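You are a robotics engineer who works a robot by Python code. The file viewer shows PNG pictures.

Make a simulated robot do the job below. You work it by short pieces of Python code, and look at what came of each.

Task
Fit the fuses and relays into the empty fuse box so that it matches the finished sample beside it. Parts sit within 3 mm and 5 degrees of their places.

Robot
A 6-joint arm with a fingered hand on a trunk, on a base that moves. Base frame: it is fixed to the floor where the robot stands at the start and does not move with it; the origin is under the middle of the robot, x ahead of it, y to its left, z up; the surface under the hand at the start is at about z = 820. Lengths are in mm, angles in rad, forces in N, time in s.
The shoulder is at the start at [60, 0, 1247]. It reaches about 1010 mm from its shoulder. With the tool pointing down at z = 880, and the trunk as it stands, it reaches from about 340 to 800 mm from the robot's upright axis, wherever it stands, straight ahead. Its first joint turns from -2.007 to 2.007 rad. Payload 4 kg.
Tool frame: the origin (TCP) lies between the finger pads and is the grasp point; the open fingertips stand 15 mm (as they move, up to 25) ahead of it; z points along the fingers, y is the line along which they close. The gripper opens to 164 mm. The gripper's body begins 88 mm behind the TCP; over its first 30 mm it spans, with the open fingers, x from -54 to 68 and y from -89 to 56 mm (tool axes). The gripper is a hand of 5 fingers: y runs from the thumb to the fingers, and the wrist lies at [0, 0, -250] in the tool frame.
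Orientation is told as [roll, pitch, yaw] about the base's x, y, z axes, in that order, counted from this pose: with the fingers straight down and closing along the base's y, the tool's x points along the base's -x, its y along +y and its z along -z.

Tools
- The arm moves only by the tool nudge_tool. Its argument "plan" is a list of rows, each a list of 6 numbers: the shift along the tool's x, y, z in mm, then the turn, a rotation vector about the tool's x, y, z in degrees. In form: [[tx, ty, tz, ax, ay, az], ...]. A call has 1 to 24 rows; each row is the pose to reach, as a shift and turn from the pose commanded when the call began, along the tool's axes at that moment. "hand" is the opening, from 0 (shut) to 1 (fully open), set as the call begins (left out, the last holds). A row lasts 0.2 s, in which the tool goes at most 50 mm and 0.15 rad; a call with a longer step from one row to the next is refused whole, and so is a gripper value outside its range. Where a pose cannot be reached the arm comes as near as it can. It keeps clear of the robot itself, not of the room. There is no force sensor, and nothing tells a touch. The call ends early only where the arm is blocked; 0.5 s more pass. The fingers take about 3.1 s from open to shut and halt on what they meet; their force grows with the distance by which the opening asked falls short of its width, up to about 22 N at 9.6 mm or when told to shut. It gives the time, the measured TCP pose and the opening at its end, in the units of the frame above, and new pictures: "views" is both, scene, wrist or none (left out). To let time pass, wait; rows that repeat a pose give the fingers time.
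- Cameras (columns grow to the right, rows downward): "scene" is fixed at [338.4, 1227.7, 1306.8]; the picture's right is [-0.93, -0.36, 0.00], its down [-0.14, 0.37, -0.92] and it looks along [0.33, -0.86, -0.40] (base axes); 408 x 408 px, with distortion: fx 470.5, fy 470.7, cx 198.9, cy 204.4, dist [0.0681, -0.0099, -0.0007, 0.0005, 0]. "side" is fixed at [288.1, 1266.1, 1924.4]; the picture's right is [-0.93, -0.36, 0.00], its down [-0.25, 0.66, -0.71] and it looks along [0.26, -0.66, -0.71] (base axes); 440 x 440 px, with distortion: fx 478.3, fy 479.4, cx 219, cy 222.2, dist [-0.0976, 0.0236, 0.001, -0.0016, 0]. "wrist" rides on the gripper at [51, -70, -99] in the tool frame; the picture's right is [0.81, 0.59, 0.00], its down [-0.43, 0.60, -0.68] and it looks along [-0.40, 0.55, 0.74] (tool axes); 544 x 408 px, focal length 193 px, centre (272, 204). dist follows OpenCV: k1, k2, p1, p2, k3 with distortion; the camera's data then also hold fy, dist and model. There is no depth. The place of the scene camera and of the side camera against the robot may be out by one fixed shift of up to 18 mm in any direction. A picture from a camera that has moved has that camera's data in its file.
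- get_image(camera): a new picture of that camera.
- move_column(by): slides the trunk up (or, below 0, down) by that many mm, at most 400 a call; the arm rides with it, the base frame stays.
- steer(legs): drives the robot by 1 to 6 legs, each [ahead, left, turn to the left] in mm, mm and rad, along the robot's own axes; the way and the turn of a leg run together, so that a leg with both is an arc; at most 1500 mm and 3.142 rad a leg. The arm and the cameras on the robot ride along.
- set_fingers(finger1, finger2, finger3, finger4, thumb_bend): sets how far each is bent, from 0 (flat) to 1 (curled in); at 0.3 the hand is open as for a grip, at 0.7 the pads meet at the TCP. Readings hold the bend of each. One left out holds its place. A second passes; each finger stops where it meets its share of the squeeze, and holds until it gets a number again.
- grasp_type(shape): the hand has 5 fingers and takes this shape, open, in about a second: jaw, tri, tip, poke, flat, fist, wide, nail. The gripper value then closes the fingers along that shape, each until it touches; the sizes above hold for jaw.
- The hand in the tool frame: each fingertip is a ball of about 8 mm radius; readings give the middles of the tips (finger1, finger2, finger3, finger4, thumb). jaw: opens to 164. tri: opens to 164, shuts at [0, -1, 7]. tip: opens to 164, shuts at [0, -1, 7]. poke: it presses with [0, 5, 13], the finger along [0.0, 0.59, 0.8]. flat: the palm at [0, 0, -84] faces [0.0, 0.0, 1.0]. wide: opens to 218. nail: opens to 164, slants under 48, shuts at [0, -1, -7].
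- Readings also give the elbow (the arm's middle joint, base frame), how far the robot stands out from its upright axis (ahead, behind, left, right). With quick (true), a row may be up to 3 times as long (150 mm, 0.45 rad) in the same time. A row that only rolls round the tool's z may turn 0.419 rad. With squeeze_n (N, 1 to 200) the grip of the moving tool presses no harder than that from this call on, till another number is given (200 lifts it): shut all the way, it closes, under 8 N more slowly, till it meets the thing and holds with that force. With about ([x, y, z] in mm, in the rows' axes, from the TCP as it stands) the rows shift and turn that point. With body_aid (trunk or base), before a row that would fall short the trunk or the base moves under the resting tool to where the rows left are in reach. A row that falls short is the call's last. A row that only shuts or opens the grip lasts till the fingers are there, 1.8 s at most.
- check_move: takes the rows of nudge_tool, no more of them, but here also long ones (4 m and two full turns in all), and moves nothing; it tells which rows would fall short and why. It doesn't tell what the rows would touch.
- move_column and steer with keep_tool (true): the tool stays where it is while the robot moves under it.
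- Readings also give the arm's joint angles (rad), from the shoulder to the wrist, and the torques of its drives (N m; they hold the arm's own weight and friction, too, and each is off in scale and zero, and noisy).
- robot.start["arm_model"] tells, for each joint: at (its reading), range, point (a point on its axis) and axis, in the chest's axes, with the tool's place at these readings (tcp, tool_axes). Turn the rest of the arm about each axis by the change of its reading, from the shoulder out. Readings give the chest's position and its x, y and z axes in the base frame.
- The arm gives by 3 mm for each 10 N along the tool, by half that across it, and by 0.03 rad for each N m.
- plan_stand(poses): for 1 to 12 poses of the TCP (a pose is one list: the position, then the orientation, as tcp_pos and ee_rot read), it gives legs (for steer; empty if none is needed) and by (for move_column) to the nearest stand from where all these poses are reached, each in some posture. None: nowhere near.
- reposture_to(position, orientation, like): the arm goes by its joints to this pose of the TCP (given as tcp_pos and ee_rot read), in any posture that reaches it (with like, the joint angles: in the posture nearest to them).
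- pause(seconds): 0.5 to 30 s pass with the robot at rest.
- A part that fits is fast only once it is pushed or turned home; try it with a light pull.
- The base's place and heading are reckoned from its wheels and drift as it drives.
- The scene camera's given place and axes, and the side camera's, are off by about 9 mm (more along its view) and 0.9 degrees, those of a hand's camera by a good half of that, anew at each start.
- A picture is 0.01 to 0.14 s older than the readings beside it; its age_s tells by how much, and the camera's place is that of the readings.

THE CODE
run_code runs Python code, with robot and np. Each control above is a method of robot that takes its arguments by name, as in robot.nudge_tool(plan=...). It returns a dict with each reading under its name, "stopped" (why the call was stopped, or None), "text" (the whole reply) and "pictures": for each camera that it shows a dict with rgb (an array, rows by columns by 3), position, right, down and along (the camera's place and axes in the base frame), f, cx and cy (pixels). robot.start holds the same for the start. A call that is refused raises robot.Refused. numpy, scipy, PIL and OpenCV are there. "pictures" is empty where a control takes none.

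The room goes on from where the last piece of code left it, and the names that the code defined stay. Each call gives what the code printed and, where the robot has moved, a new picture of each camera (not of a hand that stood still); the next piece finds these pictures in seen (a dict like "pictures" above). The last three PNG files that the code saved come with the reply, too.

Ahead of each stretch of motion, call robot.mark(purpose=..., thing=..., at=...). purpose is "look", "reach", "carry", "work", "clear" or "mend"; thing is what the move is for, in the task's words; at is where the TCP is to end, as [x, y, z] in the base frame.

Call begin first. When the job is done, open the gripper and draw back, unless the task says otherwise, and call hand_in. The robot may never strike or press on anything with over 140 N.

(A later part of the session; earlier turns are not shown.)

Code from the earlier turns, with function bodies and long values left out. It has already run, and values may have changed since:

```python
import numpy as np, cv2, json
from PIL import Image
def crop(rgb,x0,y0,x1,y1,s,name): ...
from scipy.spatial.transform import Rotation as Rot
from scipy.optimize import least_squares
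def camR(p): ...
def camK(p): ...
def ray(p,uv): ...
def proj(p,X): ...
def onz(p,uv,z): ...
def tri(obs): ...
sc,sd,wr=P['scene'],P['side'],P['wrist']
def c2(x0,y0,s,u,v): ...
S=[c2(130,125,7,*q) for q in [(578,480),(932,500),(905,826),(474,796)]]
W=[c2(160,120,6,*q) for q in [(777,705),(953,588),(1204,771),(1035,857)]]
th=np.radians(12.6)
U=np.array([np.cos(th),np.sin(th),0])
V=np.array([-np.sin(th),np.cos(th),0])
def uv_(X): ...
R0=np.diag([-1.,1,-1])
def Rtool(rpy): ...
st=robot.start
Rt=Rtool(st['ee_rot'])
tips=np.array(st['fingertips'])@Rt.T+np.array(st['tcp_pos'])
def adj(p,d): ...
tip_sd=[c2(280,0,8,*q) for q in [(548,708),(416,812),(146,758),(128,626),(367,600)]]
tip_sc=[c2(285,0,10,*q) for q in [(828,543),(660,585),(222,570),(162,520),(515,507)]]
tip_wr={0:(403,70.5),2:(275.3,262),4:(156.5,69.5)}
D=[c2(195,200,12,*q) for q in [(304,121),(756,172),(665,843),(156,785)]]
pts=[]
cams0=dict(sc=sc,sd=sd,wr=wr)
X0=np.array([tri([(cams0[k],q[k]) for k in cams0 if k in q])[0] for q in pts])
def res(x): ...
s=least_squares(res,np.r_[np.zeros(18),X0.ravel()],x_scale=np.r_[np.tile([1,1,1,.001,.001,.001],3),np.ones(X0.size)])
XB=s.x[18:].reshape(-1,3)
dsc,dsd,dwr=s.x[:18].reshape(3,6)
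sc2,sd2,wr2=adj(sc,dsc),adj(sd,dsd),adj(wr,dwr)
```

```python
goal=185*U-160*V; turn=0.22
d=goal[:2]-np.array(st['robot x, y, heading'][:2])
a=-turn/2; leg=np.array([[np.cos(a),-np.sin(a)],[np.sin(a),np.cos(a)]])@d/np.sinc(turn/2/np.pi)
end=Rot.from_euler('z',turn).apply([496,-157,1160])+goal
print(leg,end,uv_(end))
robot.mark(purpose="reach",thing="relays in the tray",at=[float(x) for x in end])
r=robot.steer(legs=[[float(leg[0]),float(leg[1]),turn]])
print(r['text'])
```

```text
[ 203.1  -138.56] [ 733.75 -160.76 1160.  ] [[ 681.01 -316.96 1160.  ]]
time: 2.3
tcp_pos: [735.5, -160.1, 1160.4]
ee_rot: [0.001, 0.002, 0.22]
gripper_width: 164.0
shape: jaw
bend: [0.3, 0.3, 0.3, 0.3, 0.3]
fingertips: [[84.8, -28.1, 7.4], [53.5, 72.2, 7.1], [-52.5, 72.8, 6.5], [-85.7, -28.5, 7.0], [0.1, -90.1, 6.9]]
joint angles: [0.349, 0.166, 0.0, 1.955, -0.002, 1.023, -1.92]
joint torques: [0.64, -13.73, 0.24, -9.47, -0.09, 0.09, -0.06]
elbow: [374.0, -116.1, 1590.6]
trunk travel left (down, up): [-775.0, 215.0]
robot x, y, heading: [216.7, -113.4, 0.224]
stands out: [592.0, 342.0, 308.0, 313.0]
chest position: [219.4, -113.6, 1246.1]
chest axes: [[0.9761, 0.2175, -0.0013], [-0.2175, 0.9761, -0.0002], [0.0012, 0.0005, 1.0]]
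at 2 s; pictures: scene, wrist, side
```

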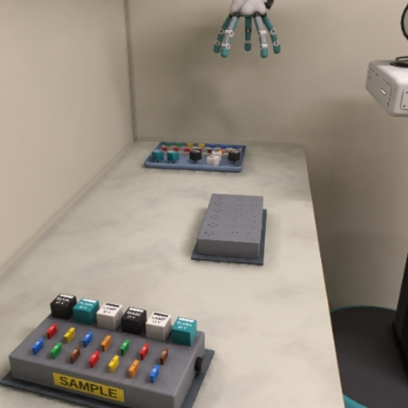

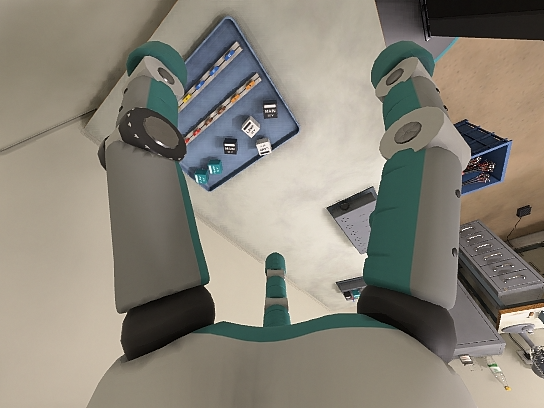

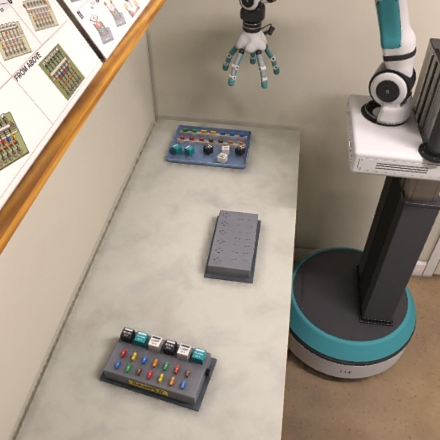

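```python
LOG=[]  # (tag, reading, wrist picture)
w1=seen['wrist']; LOG.append(('stand',r,w1))
print({k:v for k,v in w1.items() if k!='rgb'})
# camera correction expressed in the camera's own axes
def corr(p,dc):
    M=camR(p); q=dict(p); q['position']=np.array(p['position'])+M.T@dc[:3]
    M2=Rot.from_rotvec(dc[3:6]).as_matrix().T@M
    q['right'],q['down'],q['along']=M2; return q
DC=np.r_[camR(wr)@dwr[:3],camR(wr)@dwr[3:]]
print(DC, corr(wr,DC)['along'],wr2['along'])
def W_(u,v,z): return u*U+v*V+np.array([0,0,z])
def rect(p,u0,u1,v0,v1,z,s):
    # picture: up = +u, left = +v (as the robot sees it)
    us=u1-(np.arange(int((u1-u0)*s))+.5)/s; vs=v1-(np.arange(int((v1-v0)*s))+.5)/s
    VV,UU=np.meshgrid(vs,us); X=UU[...,None]*U+VV[...,None]*V+np.array([0,0,z])
    if 'dist' in p: m=proj(p,X.reshape(-1,3))
    else:
        Xc=(X.reshape(-1,3)-p['position'])@camR(p).T; m=Xc[:,:2]/np.maximum(Xc[:,2:],1e-3)*p['f']+[p['cx'],p['cy']]
    m=m.reshape(*UU.shape,2).astype(np.float32)
    return cv2.remap(p['rgb'],m[...,0],m[...,1],cv2.INTER_CUBIC)
def grid(im,u0,u1,v0,v1,s,step=20):
    im=im.copy()
    for u in np.arange(np.ceil(u0/step)*step,u1,step):
        y=int((u1-u)*s); cv2.line(im,(0,y),(12,y),(255,255,0),1); cv2.putText(im,str(int(u)),(14,y+4),0,0.4,(255,255,0),1)
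    for v in np.arange(np.ceil(v0/step)*step,v1,step):
        x=int((v1-v)*s); cv2.line(im,(x,0),(x,12),(255,255,0),1); cv2.putText(im,str(int(v)),(x-14,24),0,0.4,(255,255,0),1)
    return im
def save(im,n): Image.fromarray(im).save(n)
save(grid(rect(corr(w1,DC),660,990,-460,-200,860,4),660,990,-460,-200,4),'a.png')
crop(w1['rgb'],170,10,310,200,7,'b.png')
```

```text
{'position': array([ 701.6, -238.4, 1259.3]), 'right': array([-0.92,  0.4 ,  0.  ]), 'down': array([0.29, 0.68, 0.68]), 'along': array([ 0.27,  0.62, -0.74]), 'f': 193.3, 'cx': 272.0, 'cy': 204.0, 'age_s': 0.024}
[-4.67 -3.    3.71 -0.    0.   -0.  ] [ 0.39  0.55 -0.74] [ 0.39  0.55 -0.74]
at 2 s; pictures: a.png, b.png
```

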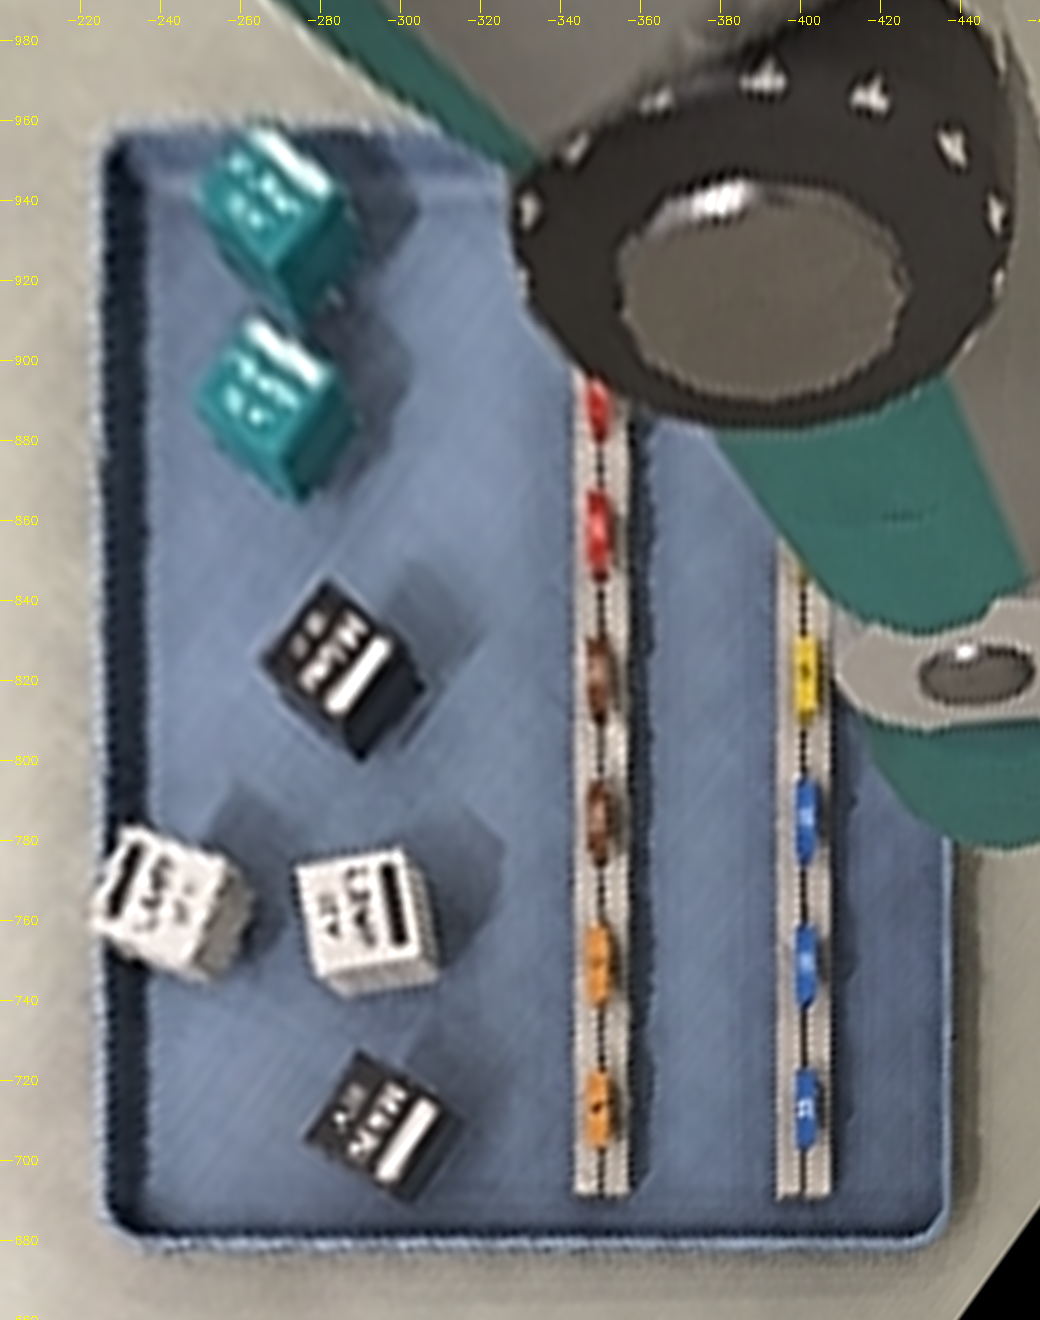

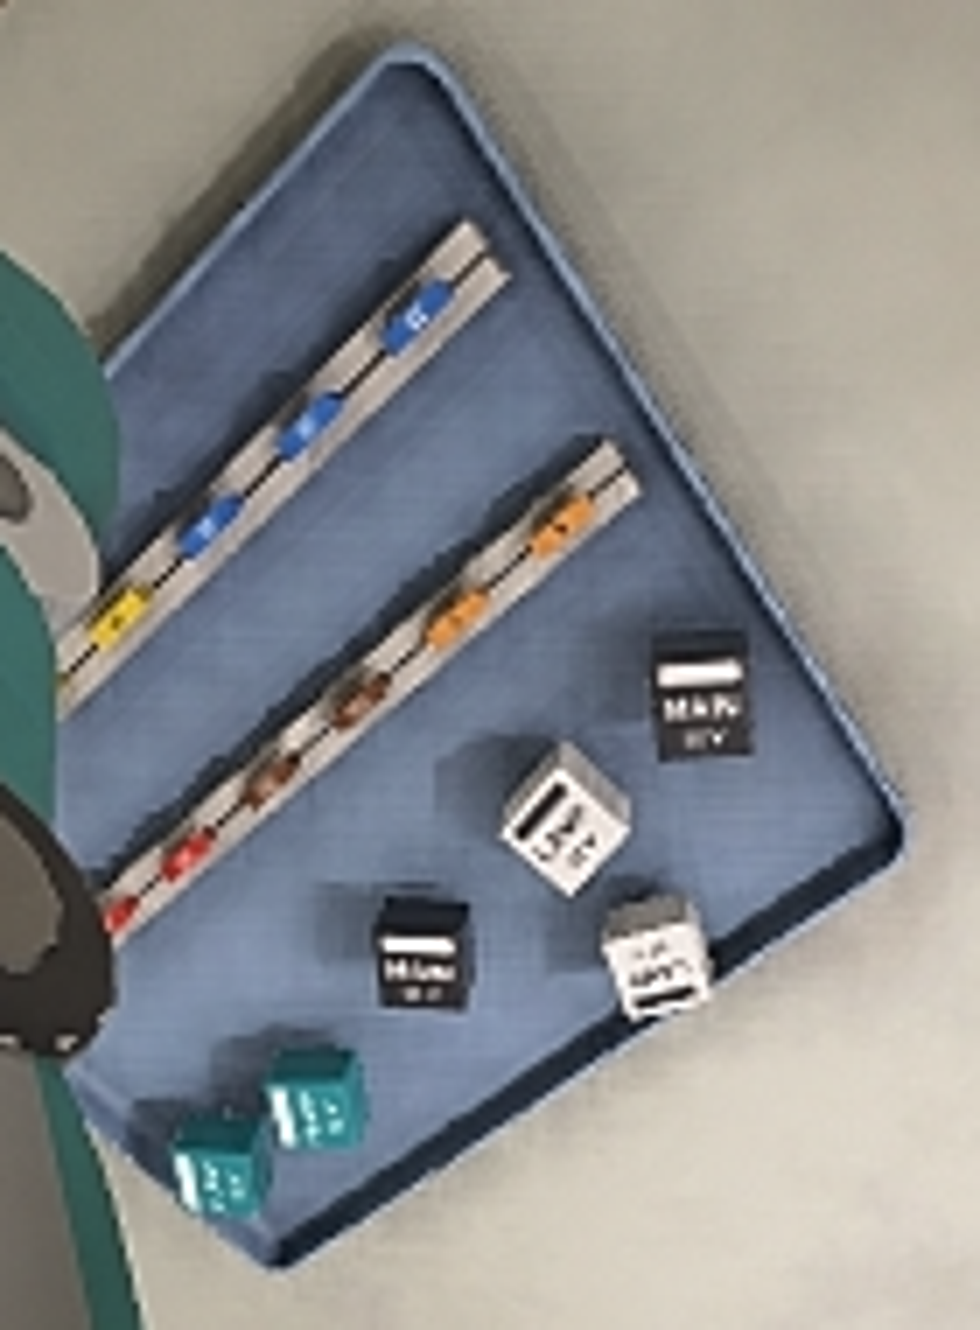

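```python
robot.mark(purpose="reach",thing="teal relay",at=[float(x) for x in W_(892,-267,858)])
r=robot.grasp_type(shape="tri")
print(r['text'])
```

```text
time: 3.2
tcp_pos: [735.0, -160.1, 1160.5]
ee_rot: [-0.001, 0.002, 0.22]
gripper_width: 164.0
shape: tri
bend: [0.0, 0.3, 0.3, 0.0, 0.21]
fingertips: [[112.3, -35.8, -9.6], [53.5, 72.2, 7.1], [-52.5, 72.8, 6.5], [-111.8, -36.0, -9.8], [0.1, -90.1, 6.9]]
joint angles: [0.349, 0.164, 0.0, 1.955, -0.002, 1.023, -1.92]
joint torques: [0.5, -13.53, 0.37, -9.6, -0.12, 0.07, -0.03]
elbow: [374.0, -116.1, 1590.6]
trunk travel left (down, up): [-775.0, 215.0]
robot x, y, heading: [216.7, -113.4, 0.224]
stands out: [620.0, 342.0, 308.0, 313.0]
chest position: [219.1, -113.5, 1246.1]
chest axes: [[0.9761, 0.2175, -0.001], [-0.2175, 0.9761, -0.0004], [0.0009, 0.0006, 1.0]]
at 3 s; pictures: scene, wrist, side
```

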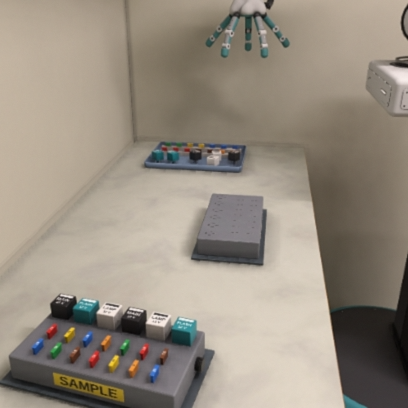

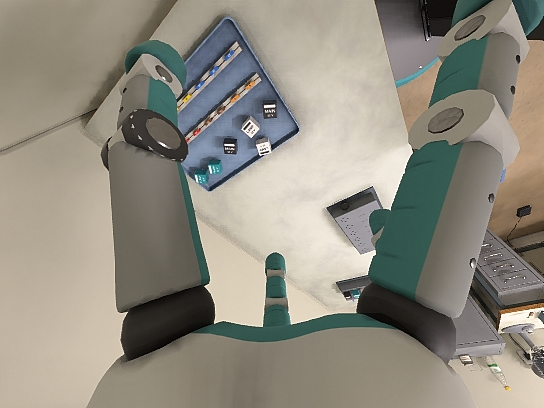

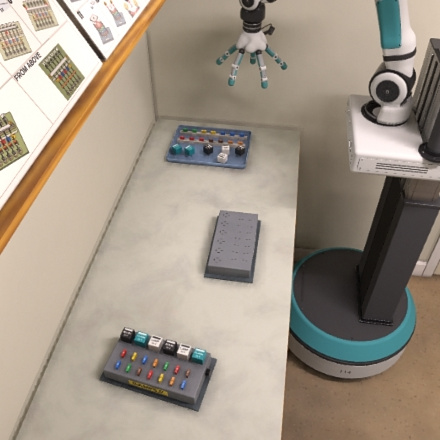

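```python
from scipy.spatial.transform import Slerp
from scipy.interpolate import CubicSpline, PchipInterpolator
def Rphi(phi):  # tool +y points phi deg from +u toward +v, z down
    return Rot.from_euler('z',th+np.radians(phi-90)).as_matrix()@R0
def meas(r): return np.array(r['tcp_pos'],float),Rtool(r['ee_rot'])
def phi_of(R): y=R[:,1]; return np.degrees(np.arctan2(y@V,y@U))
w2=seen['wrist']; LOG.append(('tri',r,w2))
for t,rr,w in [('s',st,wr)]+LOG:
    p,R=meas(rr); print(R.T@(w['position']-p), (camR(w)@R).ravel()*100)
CMD=dict(p=np.array([735.2,-160.1,1160.4]),R=Rtool([0,0.001,0.2205]))
def rows_of(poses):
    out=[]
    for p,R in poses:
        out.append([float(x) for x in np.r_[CMD['R'].T@(p-CMD['p']),np.degrees(Rot.from_matrix(CMD['R'].T@R).as_rotvec())]])
    return out
def run(poses,hand=None,views='wrist',tag='',**kw):
    global r
    a=dict(plan=rows_of(poses),**kw)
    if hand is not None: a['hand']=float(hand)
    if views: a['views']=views
    r=robot.nudge_tool(**a)
    CMD['p'],CMD['R']=np.array(poses[-1][0],float),poses[-1][1]
    p,R=meas(r)
    print(tag,'t',r['time'],'stop',r['stopped'],'uvz',uv_(p)[0],'err',uv_(p-CMD['p'])[0],'rot',np.degrees(uv_(Rot.from_matrix(R@CMD['R'].T).as_rotvec())[0]),'w',r['gripper_width'])
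    r['cmd']=(CMD['p'].copy(),CMD['R'].copy())
    LOG.append((tag,r,r['pictures'].get('wrist')))
    return r
def line(p1,R1,n=None,step=45,ang=0.14,p0=None,R0_=None):
    p0=CMD['p'] if p0 is None else p0; Ra=CMD['R'] if R0_ is None else R0_
    rv=Rot.from_matrix(Ra.T@R1).as_rotvec()
    if n is None: n=int(max(1,np.ceil(np.linalg.norm(p1-p0)/step),np.ceil(np.linalg.norm(rv)/ang)))
    return [(p0+(p1-p0)*k/n,Ra@Rot.from_rotvec(rv*k/n).as_matrix()) for k in range(1,n+1)]
full=line(W_(940,-267,905),Rphi(-42))
print(len(full)); print(robot.check_move(plan=rows_of(full))['text'])
print(robot.check_move(plan=rows_of([(W_(938,-408,900),Rphi(-60)),(W_(940,-412,845),Rphi(-90)),(W_(620,80,880),Rphi(-90)),(W_(705,265,900),Rphi(0))]))['text'])
```

```text
[ 51.87 -69.65 -99.3 ] [ 80.84  58.86   0.08 -43.3   59.55 -67.67 -39.88  54.67  73.63]
[ 50.37 -68.92 -98.87] [ 80.89  58.8    0.15 -43.28  59.7  -67.55 -39.81  54.57  73.74]
[ 50.34 -70.35 -97.93] [ 80.85  58.85  -0.05 -43.35  59.5  -67.68 -39.8   54.74  73.62]
17
every row is in reach
fingertips at the last pose, as now bent (base frame): [[998.0, 58.0, 915.0], [1064.0, -47.0, 898.0], [1012.0, -139.0, 898.0], [888.0, -137.0, 915.0], [896.0, -13.0, 898.0]]
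would fall short: row 2, 3, 4 (row 2: joint 6 at its end (1 is at the shoulder); short by 20.0 mm and 2.042 rad; another posture of the arm reaches the last pose; with body_aid the robot looks for a place from which the rows are in reach)
fingertips at the last pose, as now bent (base frame): [[570.0, 513.0, 910.0], [690.0, 479.0, 893.0], [713.0, 375.0, 893.0], [619.0, 294.0, 910.0], [542.0, 392.0, 893.0]]
at 3 s; pictures: scene, wrist, side
```

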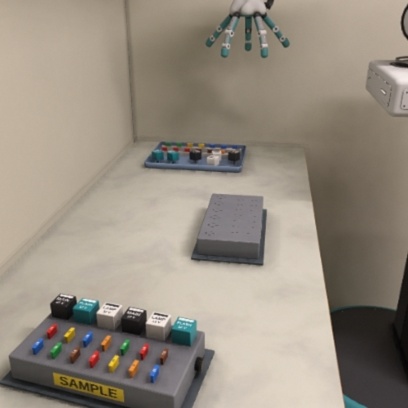

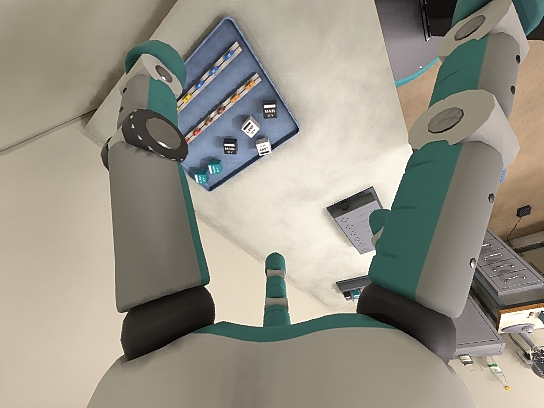

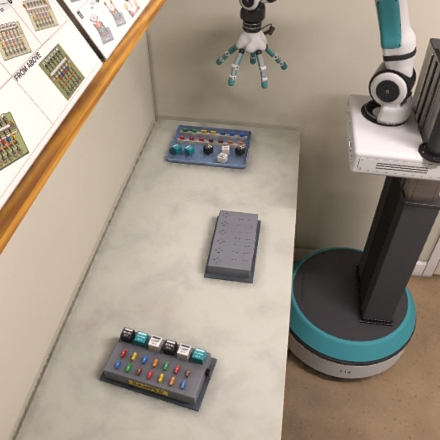

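```python
robot.mark(purpose="reach",thing="teal relay",at=[float(x) for x in W_(940,-267,858)])
run(full[:11],hand=0.28,tag='in1')
save(r['pictures']['wrist']['rgb'],'a.png')
run(full[11:],tag='in2')
print(r['text'])
w=r['pictures']['wrist']; crop(w['rgb'],170,100,380,300,5,'b.png')
```

```text
in1 t 6.6 stop None uvz [ 847.33 -285.93  995.4 ] err [-1.81 -1.41  0.26] rot [-0.03  0.15  0.03] w 46.0
in2 t 8.4 stop None uvz [ 937.37 -268.65  905.7 ] err [-2.63 -1.65  0.7 ] rot [ 0.21 -0.11 -0.06] w 46.0
time: 8.4
tcp_pos: [973.4, -57.7, 905.7]
ee_rot: [-0.001, 0.004, -2.085]
gripper_width: 46.0
shape: tri
bend: [0.0, 0.59, 0.59, 0.0, 0.59]
fingertips: [[110.8, -35.9, -9.3], [19.5, 24.6, 6.2], [-17.8, 24.9, 6.5], [-110.4, -36.0, -9.0], [-0.2, -30.3, 6.4]]
joint angles: [0.161, 1.164, 0.0, 0.998, 0.005, 0.976, 0.572]
joint torques: [0.01, -26.17, 0.22, -9.39, 0.0, 0.17, -0.06]
elbow: [617.3, -80.9, 1350.2]
joints allow a turn about the tool's z of: [2.443, -3.491]
trunk travel left (down, up): [-775.0, 215.0]
robot x, y, heading: [216.7, -113.4, 0.224]
stands out: [823.0, 342.0, 308.0, 313.0]
chest position: [220.8, -113.6, 1245.9]
chest axes: [[0.9761, 0.2175, -0.0022], [-0.2175, 0.9761, -0.0004], [0.002, 0.0009, 1.0]]
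at 8 s; pictures: scene, wrist, side, a.png, b.png
```

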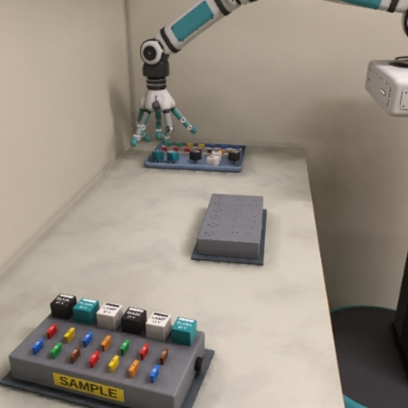

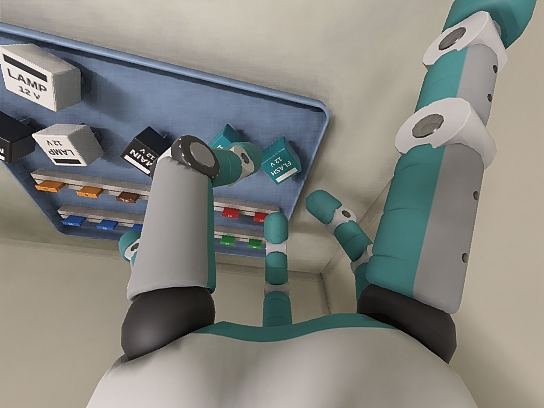

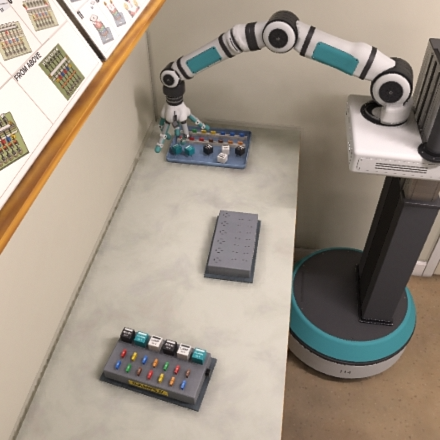

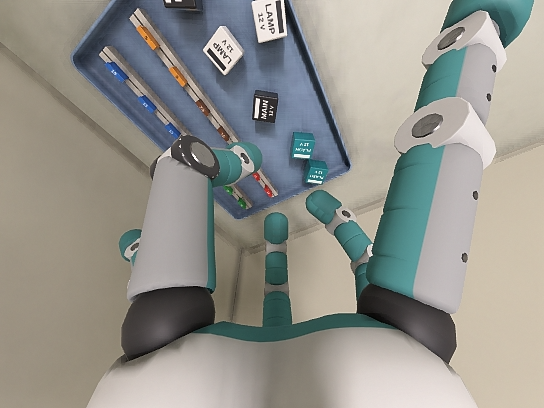

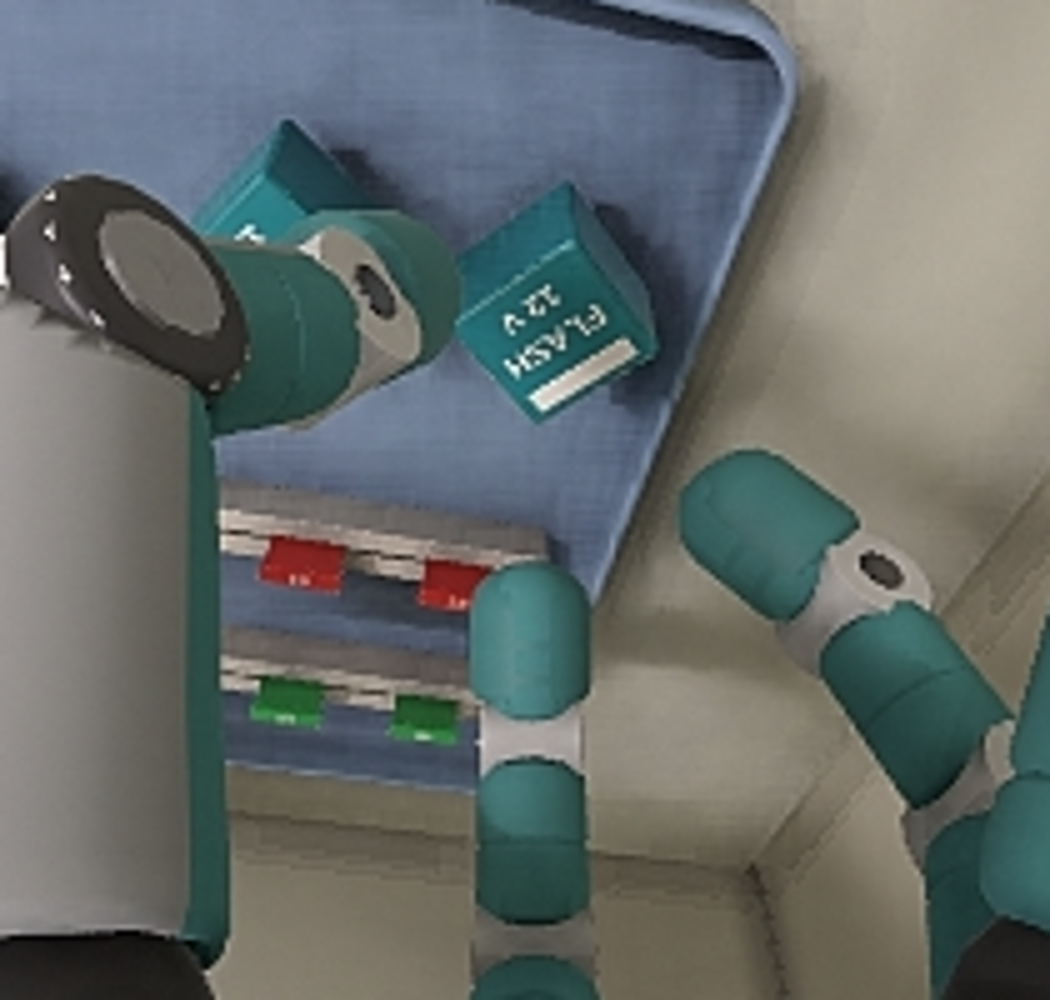

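```python
pics={t:w for t,_,w in LOG if w is not None}
a=grid(rect(corr(pics['in1'],DC),680,970,-330,-210,860,4),680,970,-330,-210,4)
b=grid(rect(corr(pics['in2'],DC),680,970,-330,-210,860,4),680,970,-330,-210,4)
c=grid(rect(corr(pics['tri'],DC),680,970,-330,-210,860,4),680,970,-330,-210,4)
save(np.hstack([c,a,b]),'a.png')
crop(pics['in2']['rgb'],0,20,200,250,5,'b.png')
crop(pics['in1']['rgb'],80,0,370,230,4,'c.png')
```

```text
at 8 s; pictures: a.png, b.png, c.png
```

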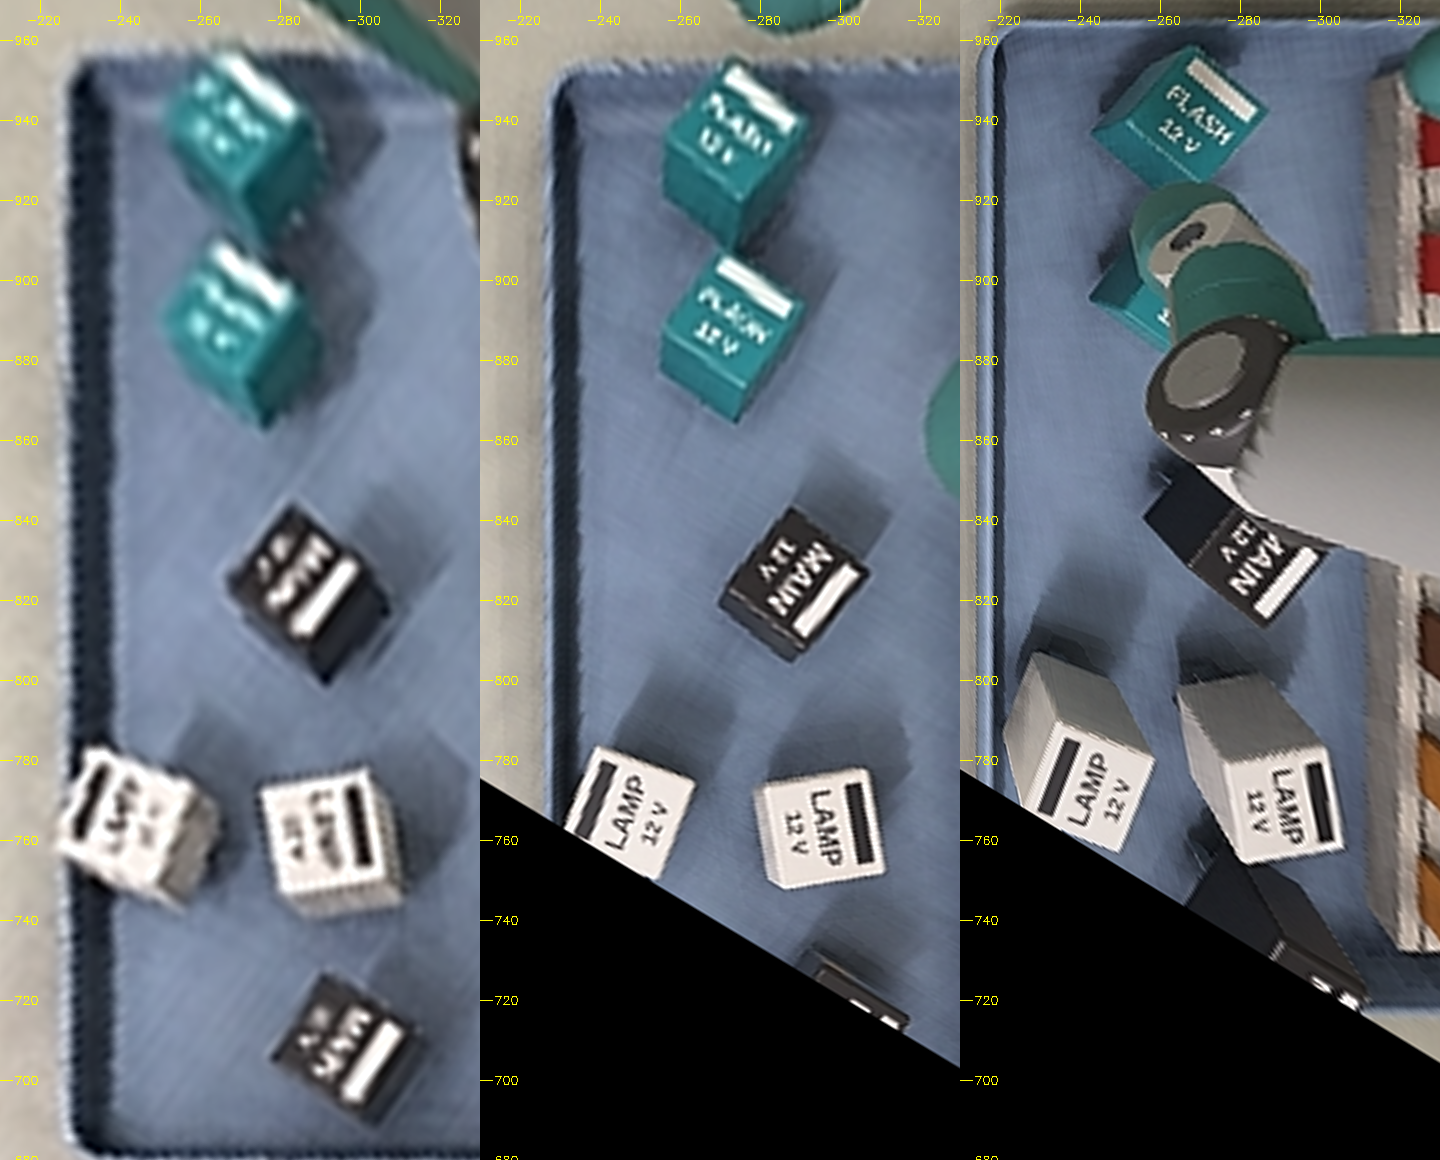

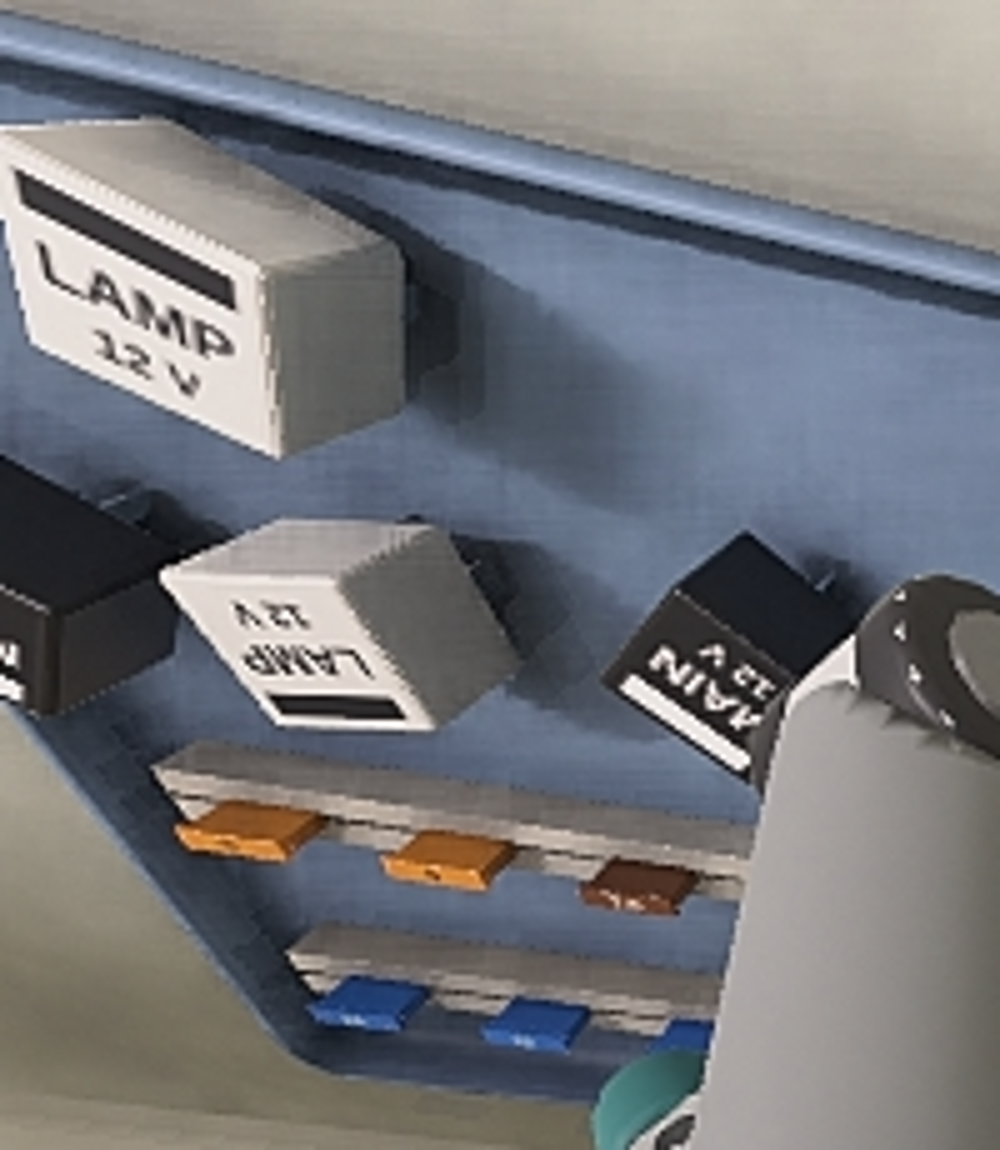

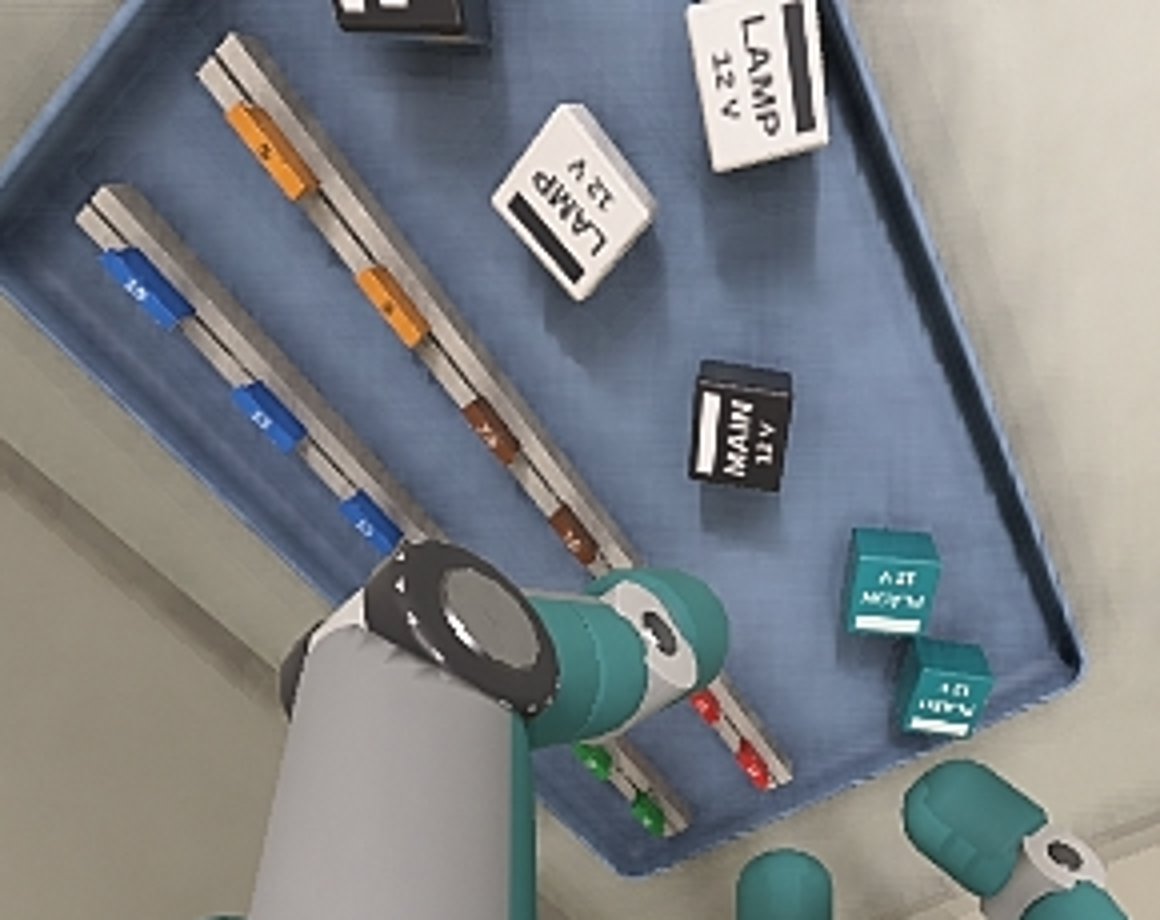

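```python
from scipy.ndimage import map_coordinates, gaussian_filter1d
import time
BM=np.array([U,V,[0,0,1.]])   # base -> bench
# nominal hand-eye
c54,s54=np.cos(np.radians(54)),np.sin(np.radians(54))
def nomHE():
    ts=[];Rs=[]
    for t,rr,w in LOG:
        if w is None: continue
        p,R=meas(rr); ts.append(R.T@(w['position']-p)); Rs.append(camR(w)@R)
    return np.mean(ts,0),Rot.from_matrix(Rs).mean().as_matrix()
tN=np.array([50.96,-70.14,-98.8]); el=np.radians(42.56)
al=np.array([-c54*np.sin(el),s54*np.sin(el),np.cos(el)]); rt=np.array([s54,c54,0]); MN=np.array([rt,np.cross(al,rt),al])
print(nomHE(),MN)
def mkview(tag,rr,w):
    p,R=meas(rr); R2=camR(w).T@MN; Rm=Rot.from_matrix([R,R2]).mean().as_matrix()
    pm=(p+w['position']-Rm@tN)/2
    return dict(tag=tag,p=BM@pm,R=BM@Rm,rgb=w['rgb'],img=w['rgb'].astype(np.float32),tips=np.array(rr['fingertips']),width=rr['gripper_width'],r=rr,d=np.zeros(6))
HE=np.r_[MN.T@DC[:3],DC[3:],0.0]   # shift (tool), turn (camera), focal change
def cam(v,he=None,d=None):
    he=HE if he is None else he; d=v['d'] if d is None else d
    R=Rot.from_rotvec(d[3:]).as_matrix()@v['R']; p=v['p']+d[:3]
    M=Rot.from_rotvec(he[3:6]).as_matrix().T@MN@R.T
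    return p+R@(tN+he[:3]),M,193.3+he[6]
def pj(c,X):
    Y=(np.asarray(X,float).reshape(-1,3)-c[0])@c[1].T
    return Y[:,:2]/np.maximum(Y[:,2:],1e-3)*c[2]+[271.5,203.5]
def bp(c,uv,z):
    uv=np.asarray(uv,float).reshape(-1,2); d=np.c_[(uv-[271.5,203.5])/c[2],np.ones(len(uv))]@c[1]
    return c[0]+d*((z-c[0][2])/d[:,2])[:,None]
def rectv(v,u0,u1,v0,v1,z,s,g=20):
    us=u1-(np.arange(int((u1-u0)*s))+.5)/s; vs=v1-(np.arange(int((v1-v0)*s))+.5)/s
    VV,UU=np.meshgrid(vs,us); m=pj(cam(v),np.stack([UU,VV,0*UU+z],-1)).reshape(*UU.shape,2).astype(np.float32)
    im=cv2.remap(v['rgb'],m[...,0],m[...,1],cv2.INTER_CUBIC)
    return grid(im,u0,u1,v0,v1,s,g) if g else im
def oR(q): return Rot.from_euler('z',q[3],degrees=True).as_matrix()@Rot.from_rotvec(np.radians([q[4],q[5],0])).as_matrix()
VW={t:mkview(t,rr,w) for t,rr,w in LOG if w is not None}
# rough start by hand-picked stripe centres
obs={'tA':{'tri':(948.5,-274),'in1':(945.5,-280),'in2':(948,-275.5)},'tB':{'tri':(901,-272.5),'in1':(898.5,-278.5)},
'bA':{'tri':(820.5,-291.5),'in1':(820.5,-297.5),'in2':(824.5,-291.5)},'wA':{'tri':(769.5,-233),'in2':(775.5,-234.7)},'wB':{'tri':(763.5,-299.5),'in1':(764,-305),'in2':(769,-300)}}
px={k:{t:proj(corr(pics[t],DC),W_(*q,860))[0] for t,q in o.items()} for k,o in obs.items()}
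def res(x):
    he=np.r_[x[:6],0]; out=[]
    for i,k in enumerate(px):
        for t,u in px[k].items(): out+=list((pj(cam(VW[t],he),[x[7+2*i],x[8+2*i],x[6]])[0]-u)/0.4)
    return np.r_[out,x[:3]/5,x[3:6]/0.008,(x[6]-860)/3]
s=least_squares(res,np.r_[HE[:6],860,np.ravel([o['tri'] for o in obs.values()])],x_scale='jac'); print(s.cost,s.x[:3],np.degrees(s.x[3:6]),s.x[6:])
HE=np.r_[s.x[:6],0]; z0=s.x[6]
save(np.hstack([rectv(VW[t],680,970,-330,-210,z0,4) for t in('tri','in1','in2')]),'a.png')
```

```text
(array([ 50.3 , -69.48, -98.5 ]), array([[ 0.81,  0.59,  0.  ],
       [-0.43,  0.6 , -0.68],
       [-0.4 ,  0.55,  0.74]])) [[ 0.81  0.59  0.  ]
 [-0.43  0.6  -0.68]
 [-0.4   0.55  0.74]]
5.4242785543385335 [ 1.41 -4.01 -3.97] [ 0.15 -0.21  0.26] [ 858.67  951.5  -276.15  901.49 -273.86  819.53 -292.44  767.51 -230.82  760.44 -300.27]
at 8 s; pictures: a.png
```

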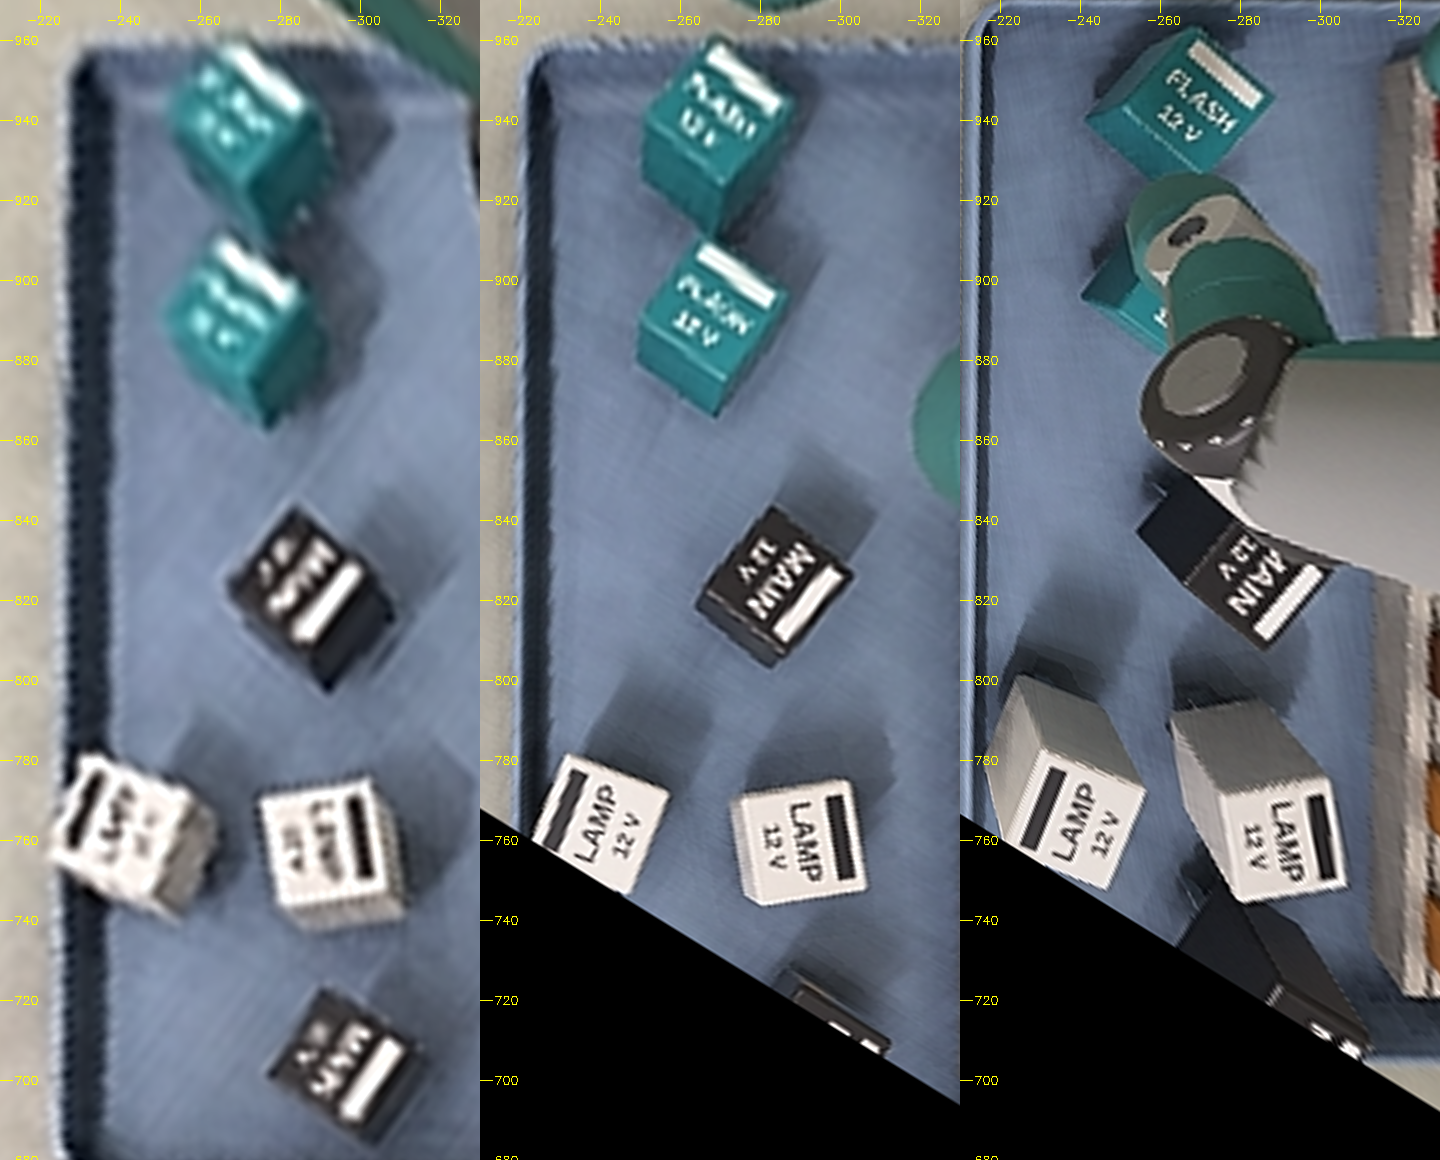

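```python
def tcam(he=None):
    he=HE if he is None else he
    return tN+he[:3],Rot.from_rotvec(he[3:6]).as_matrix().T@MN,193.3+he[6]
def onplane(c,uv,n,d0):
    uv=np.asarray(uv,float).reshape(-1,2); d=np.c_[(uv-[271.5,203.5])/c[2],np.ones(len(uv))]@c[1]
    return c[0]+d*((d0-c[0]@n)/(d@n))[:,None]
c=tcam()
print(onplane(c,[c2(170,100,5,375,292),c2(170,100,5,160,272)],np.array([1.,0,0]),9))
print(onplane(c,[c2(120,0,3,138,228),c2(120,0,3,125,397)],np.array([1.,0,0]),9))
n2=np.array([s54,-c54,0]);e2=np.array([c54,s54,0])
X=onplane(c,[c2(170,100,5,882,568)],n2,-9); print(X@e2,X[:,2])
X=onplane(c,[c2(170,100,5,882,568)],n2,9); print(X@e2,X[:,2])
def overlay(v,x0,y0,x1,y1,s,pts=(),lines=(),circles=()):
    im=np.array(Image.fromarray(v['rgb'][y0:y1,x0:x1]).resize(((x1-x0)*s,(y1-y0)*s),Image.BICUBIC))
    f=lambda q:tuple(int(round(a*16)) for a in (np.array(q)-[x0,y0]+.5)*s-.5)
    for a,b,col in lines: cv2.line(im,f(a),f(b),col,1,cv2.LINE_AA,4)
    for q,col in pts: cv2.circle(im,f(q),24,col,-1,cv2.LINE_AA,4)
    return im
def sphere_outline(c,X,rad,n=48):
    d=X-c[0]; D=np.linalg.norm(d); d=d/D; a=np.cross(d,[0.3,0.2,1]); a/=np.linalg.norm(a); b=np.cross(d,a)
    t=np.linspace(0,2*np.pi,n,endpoint=False)
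    return pj(c,X-d*rad*rad/D+rad*np.sqrt(1-rad*rad/D/D)*(np.outer(np.cos(t),a)+np.outer(np.sin(t),b)))
v=VW['in2']; pts_=[(q,(255,255,0)) for X in v['tips'] for q in sphere_outline(c,X,8)]
save(overlay(v,200,120,370,270,7,pts_),'a.png')
v=VW['stand']; pts_=[(q,(255,255,0)) for X in v['tips'] for q in sphere_outline(c,X,8)]
save(overlay(v,100,20,460,300,4,pts_),'b.png')
```

```text
[[  9.   -40.05  -7.5 ]
 [  9.   -60.88 -34.46]]
[[  9.   -87.86  -9.51]
 [  9.   -75.03 -41.25]]
[69.57] [16.47]
[50.85] [-6.14]
at 8 s; pictures: a.png, b.png
```

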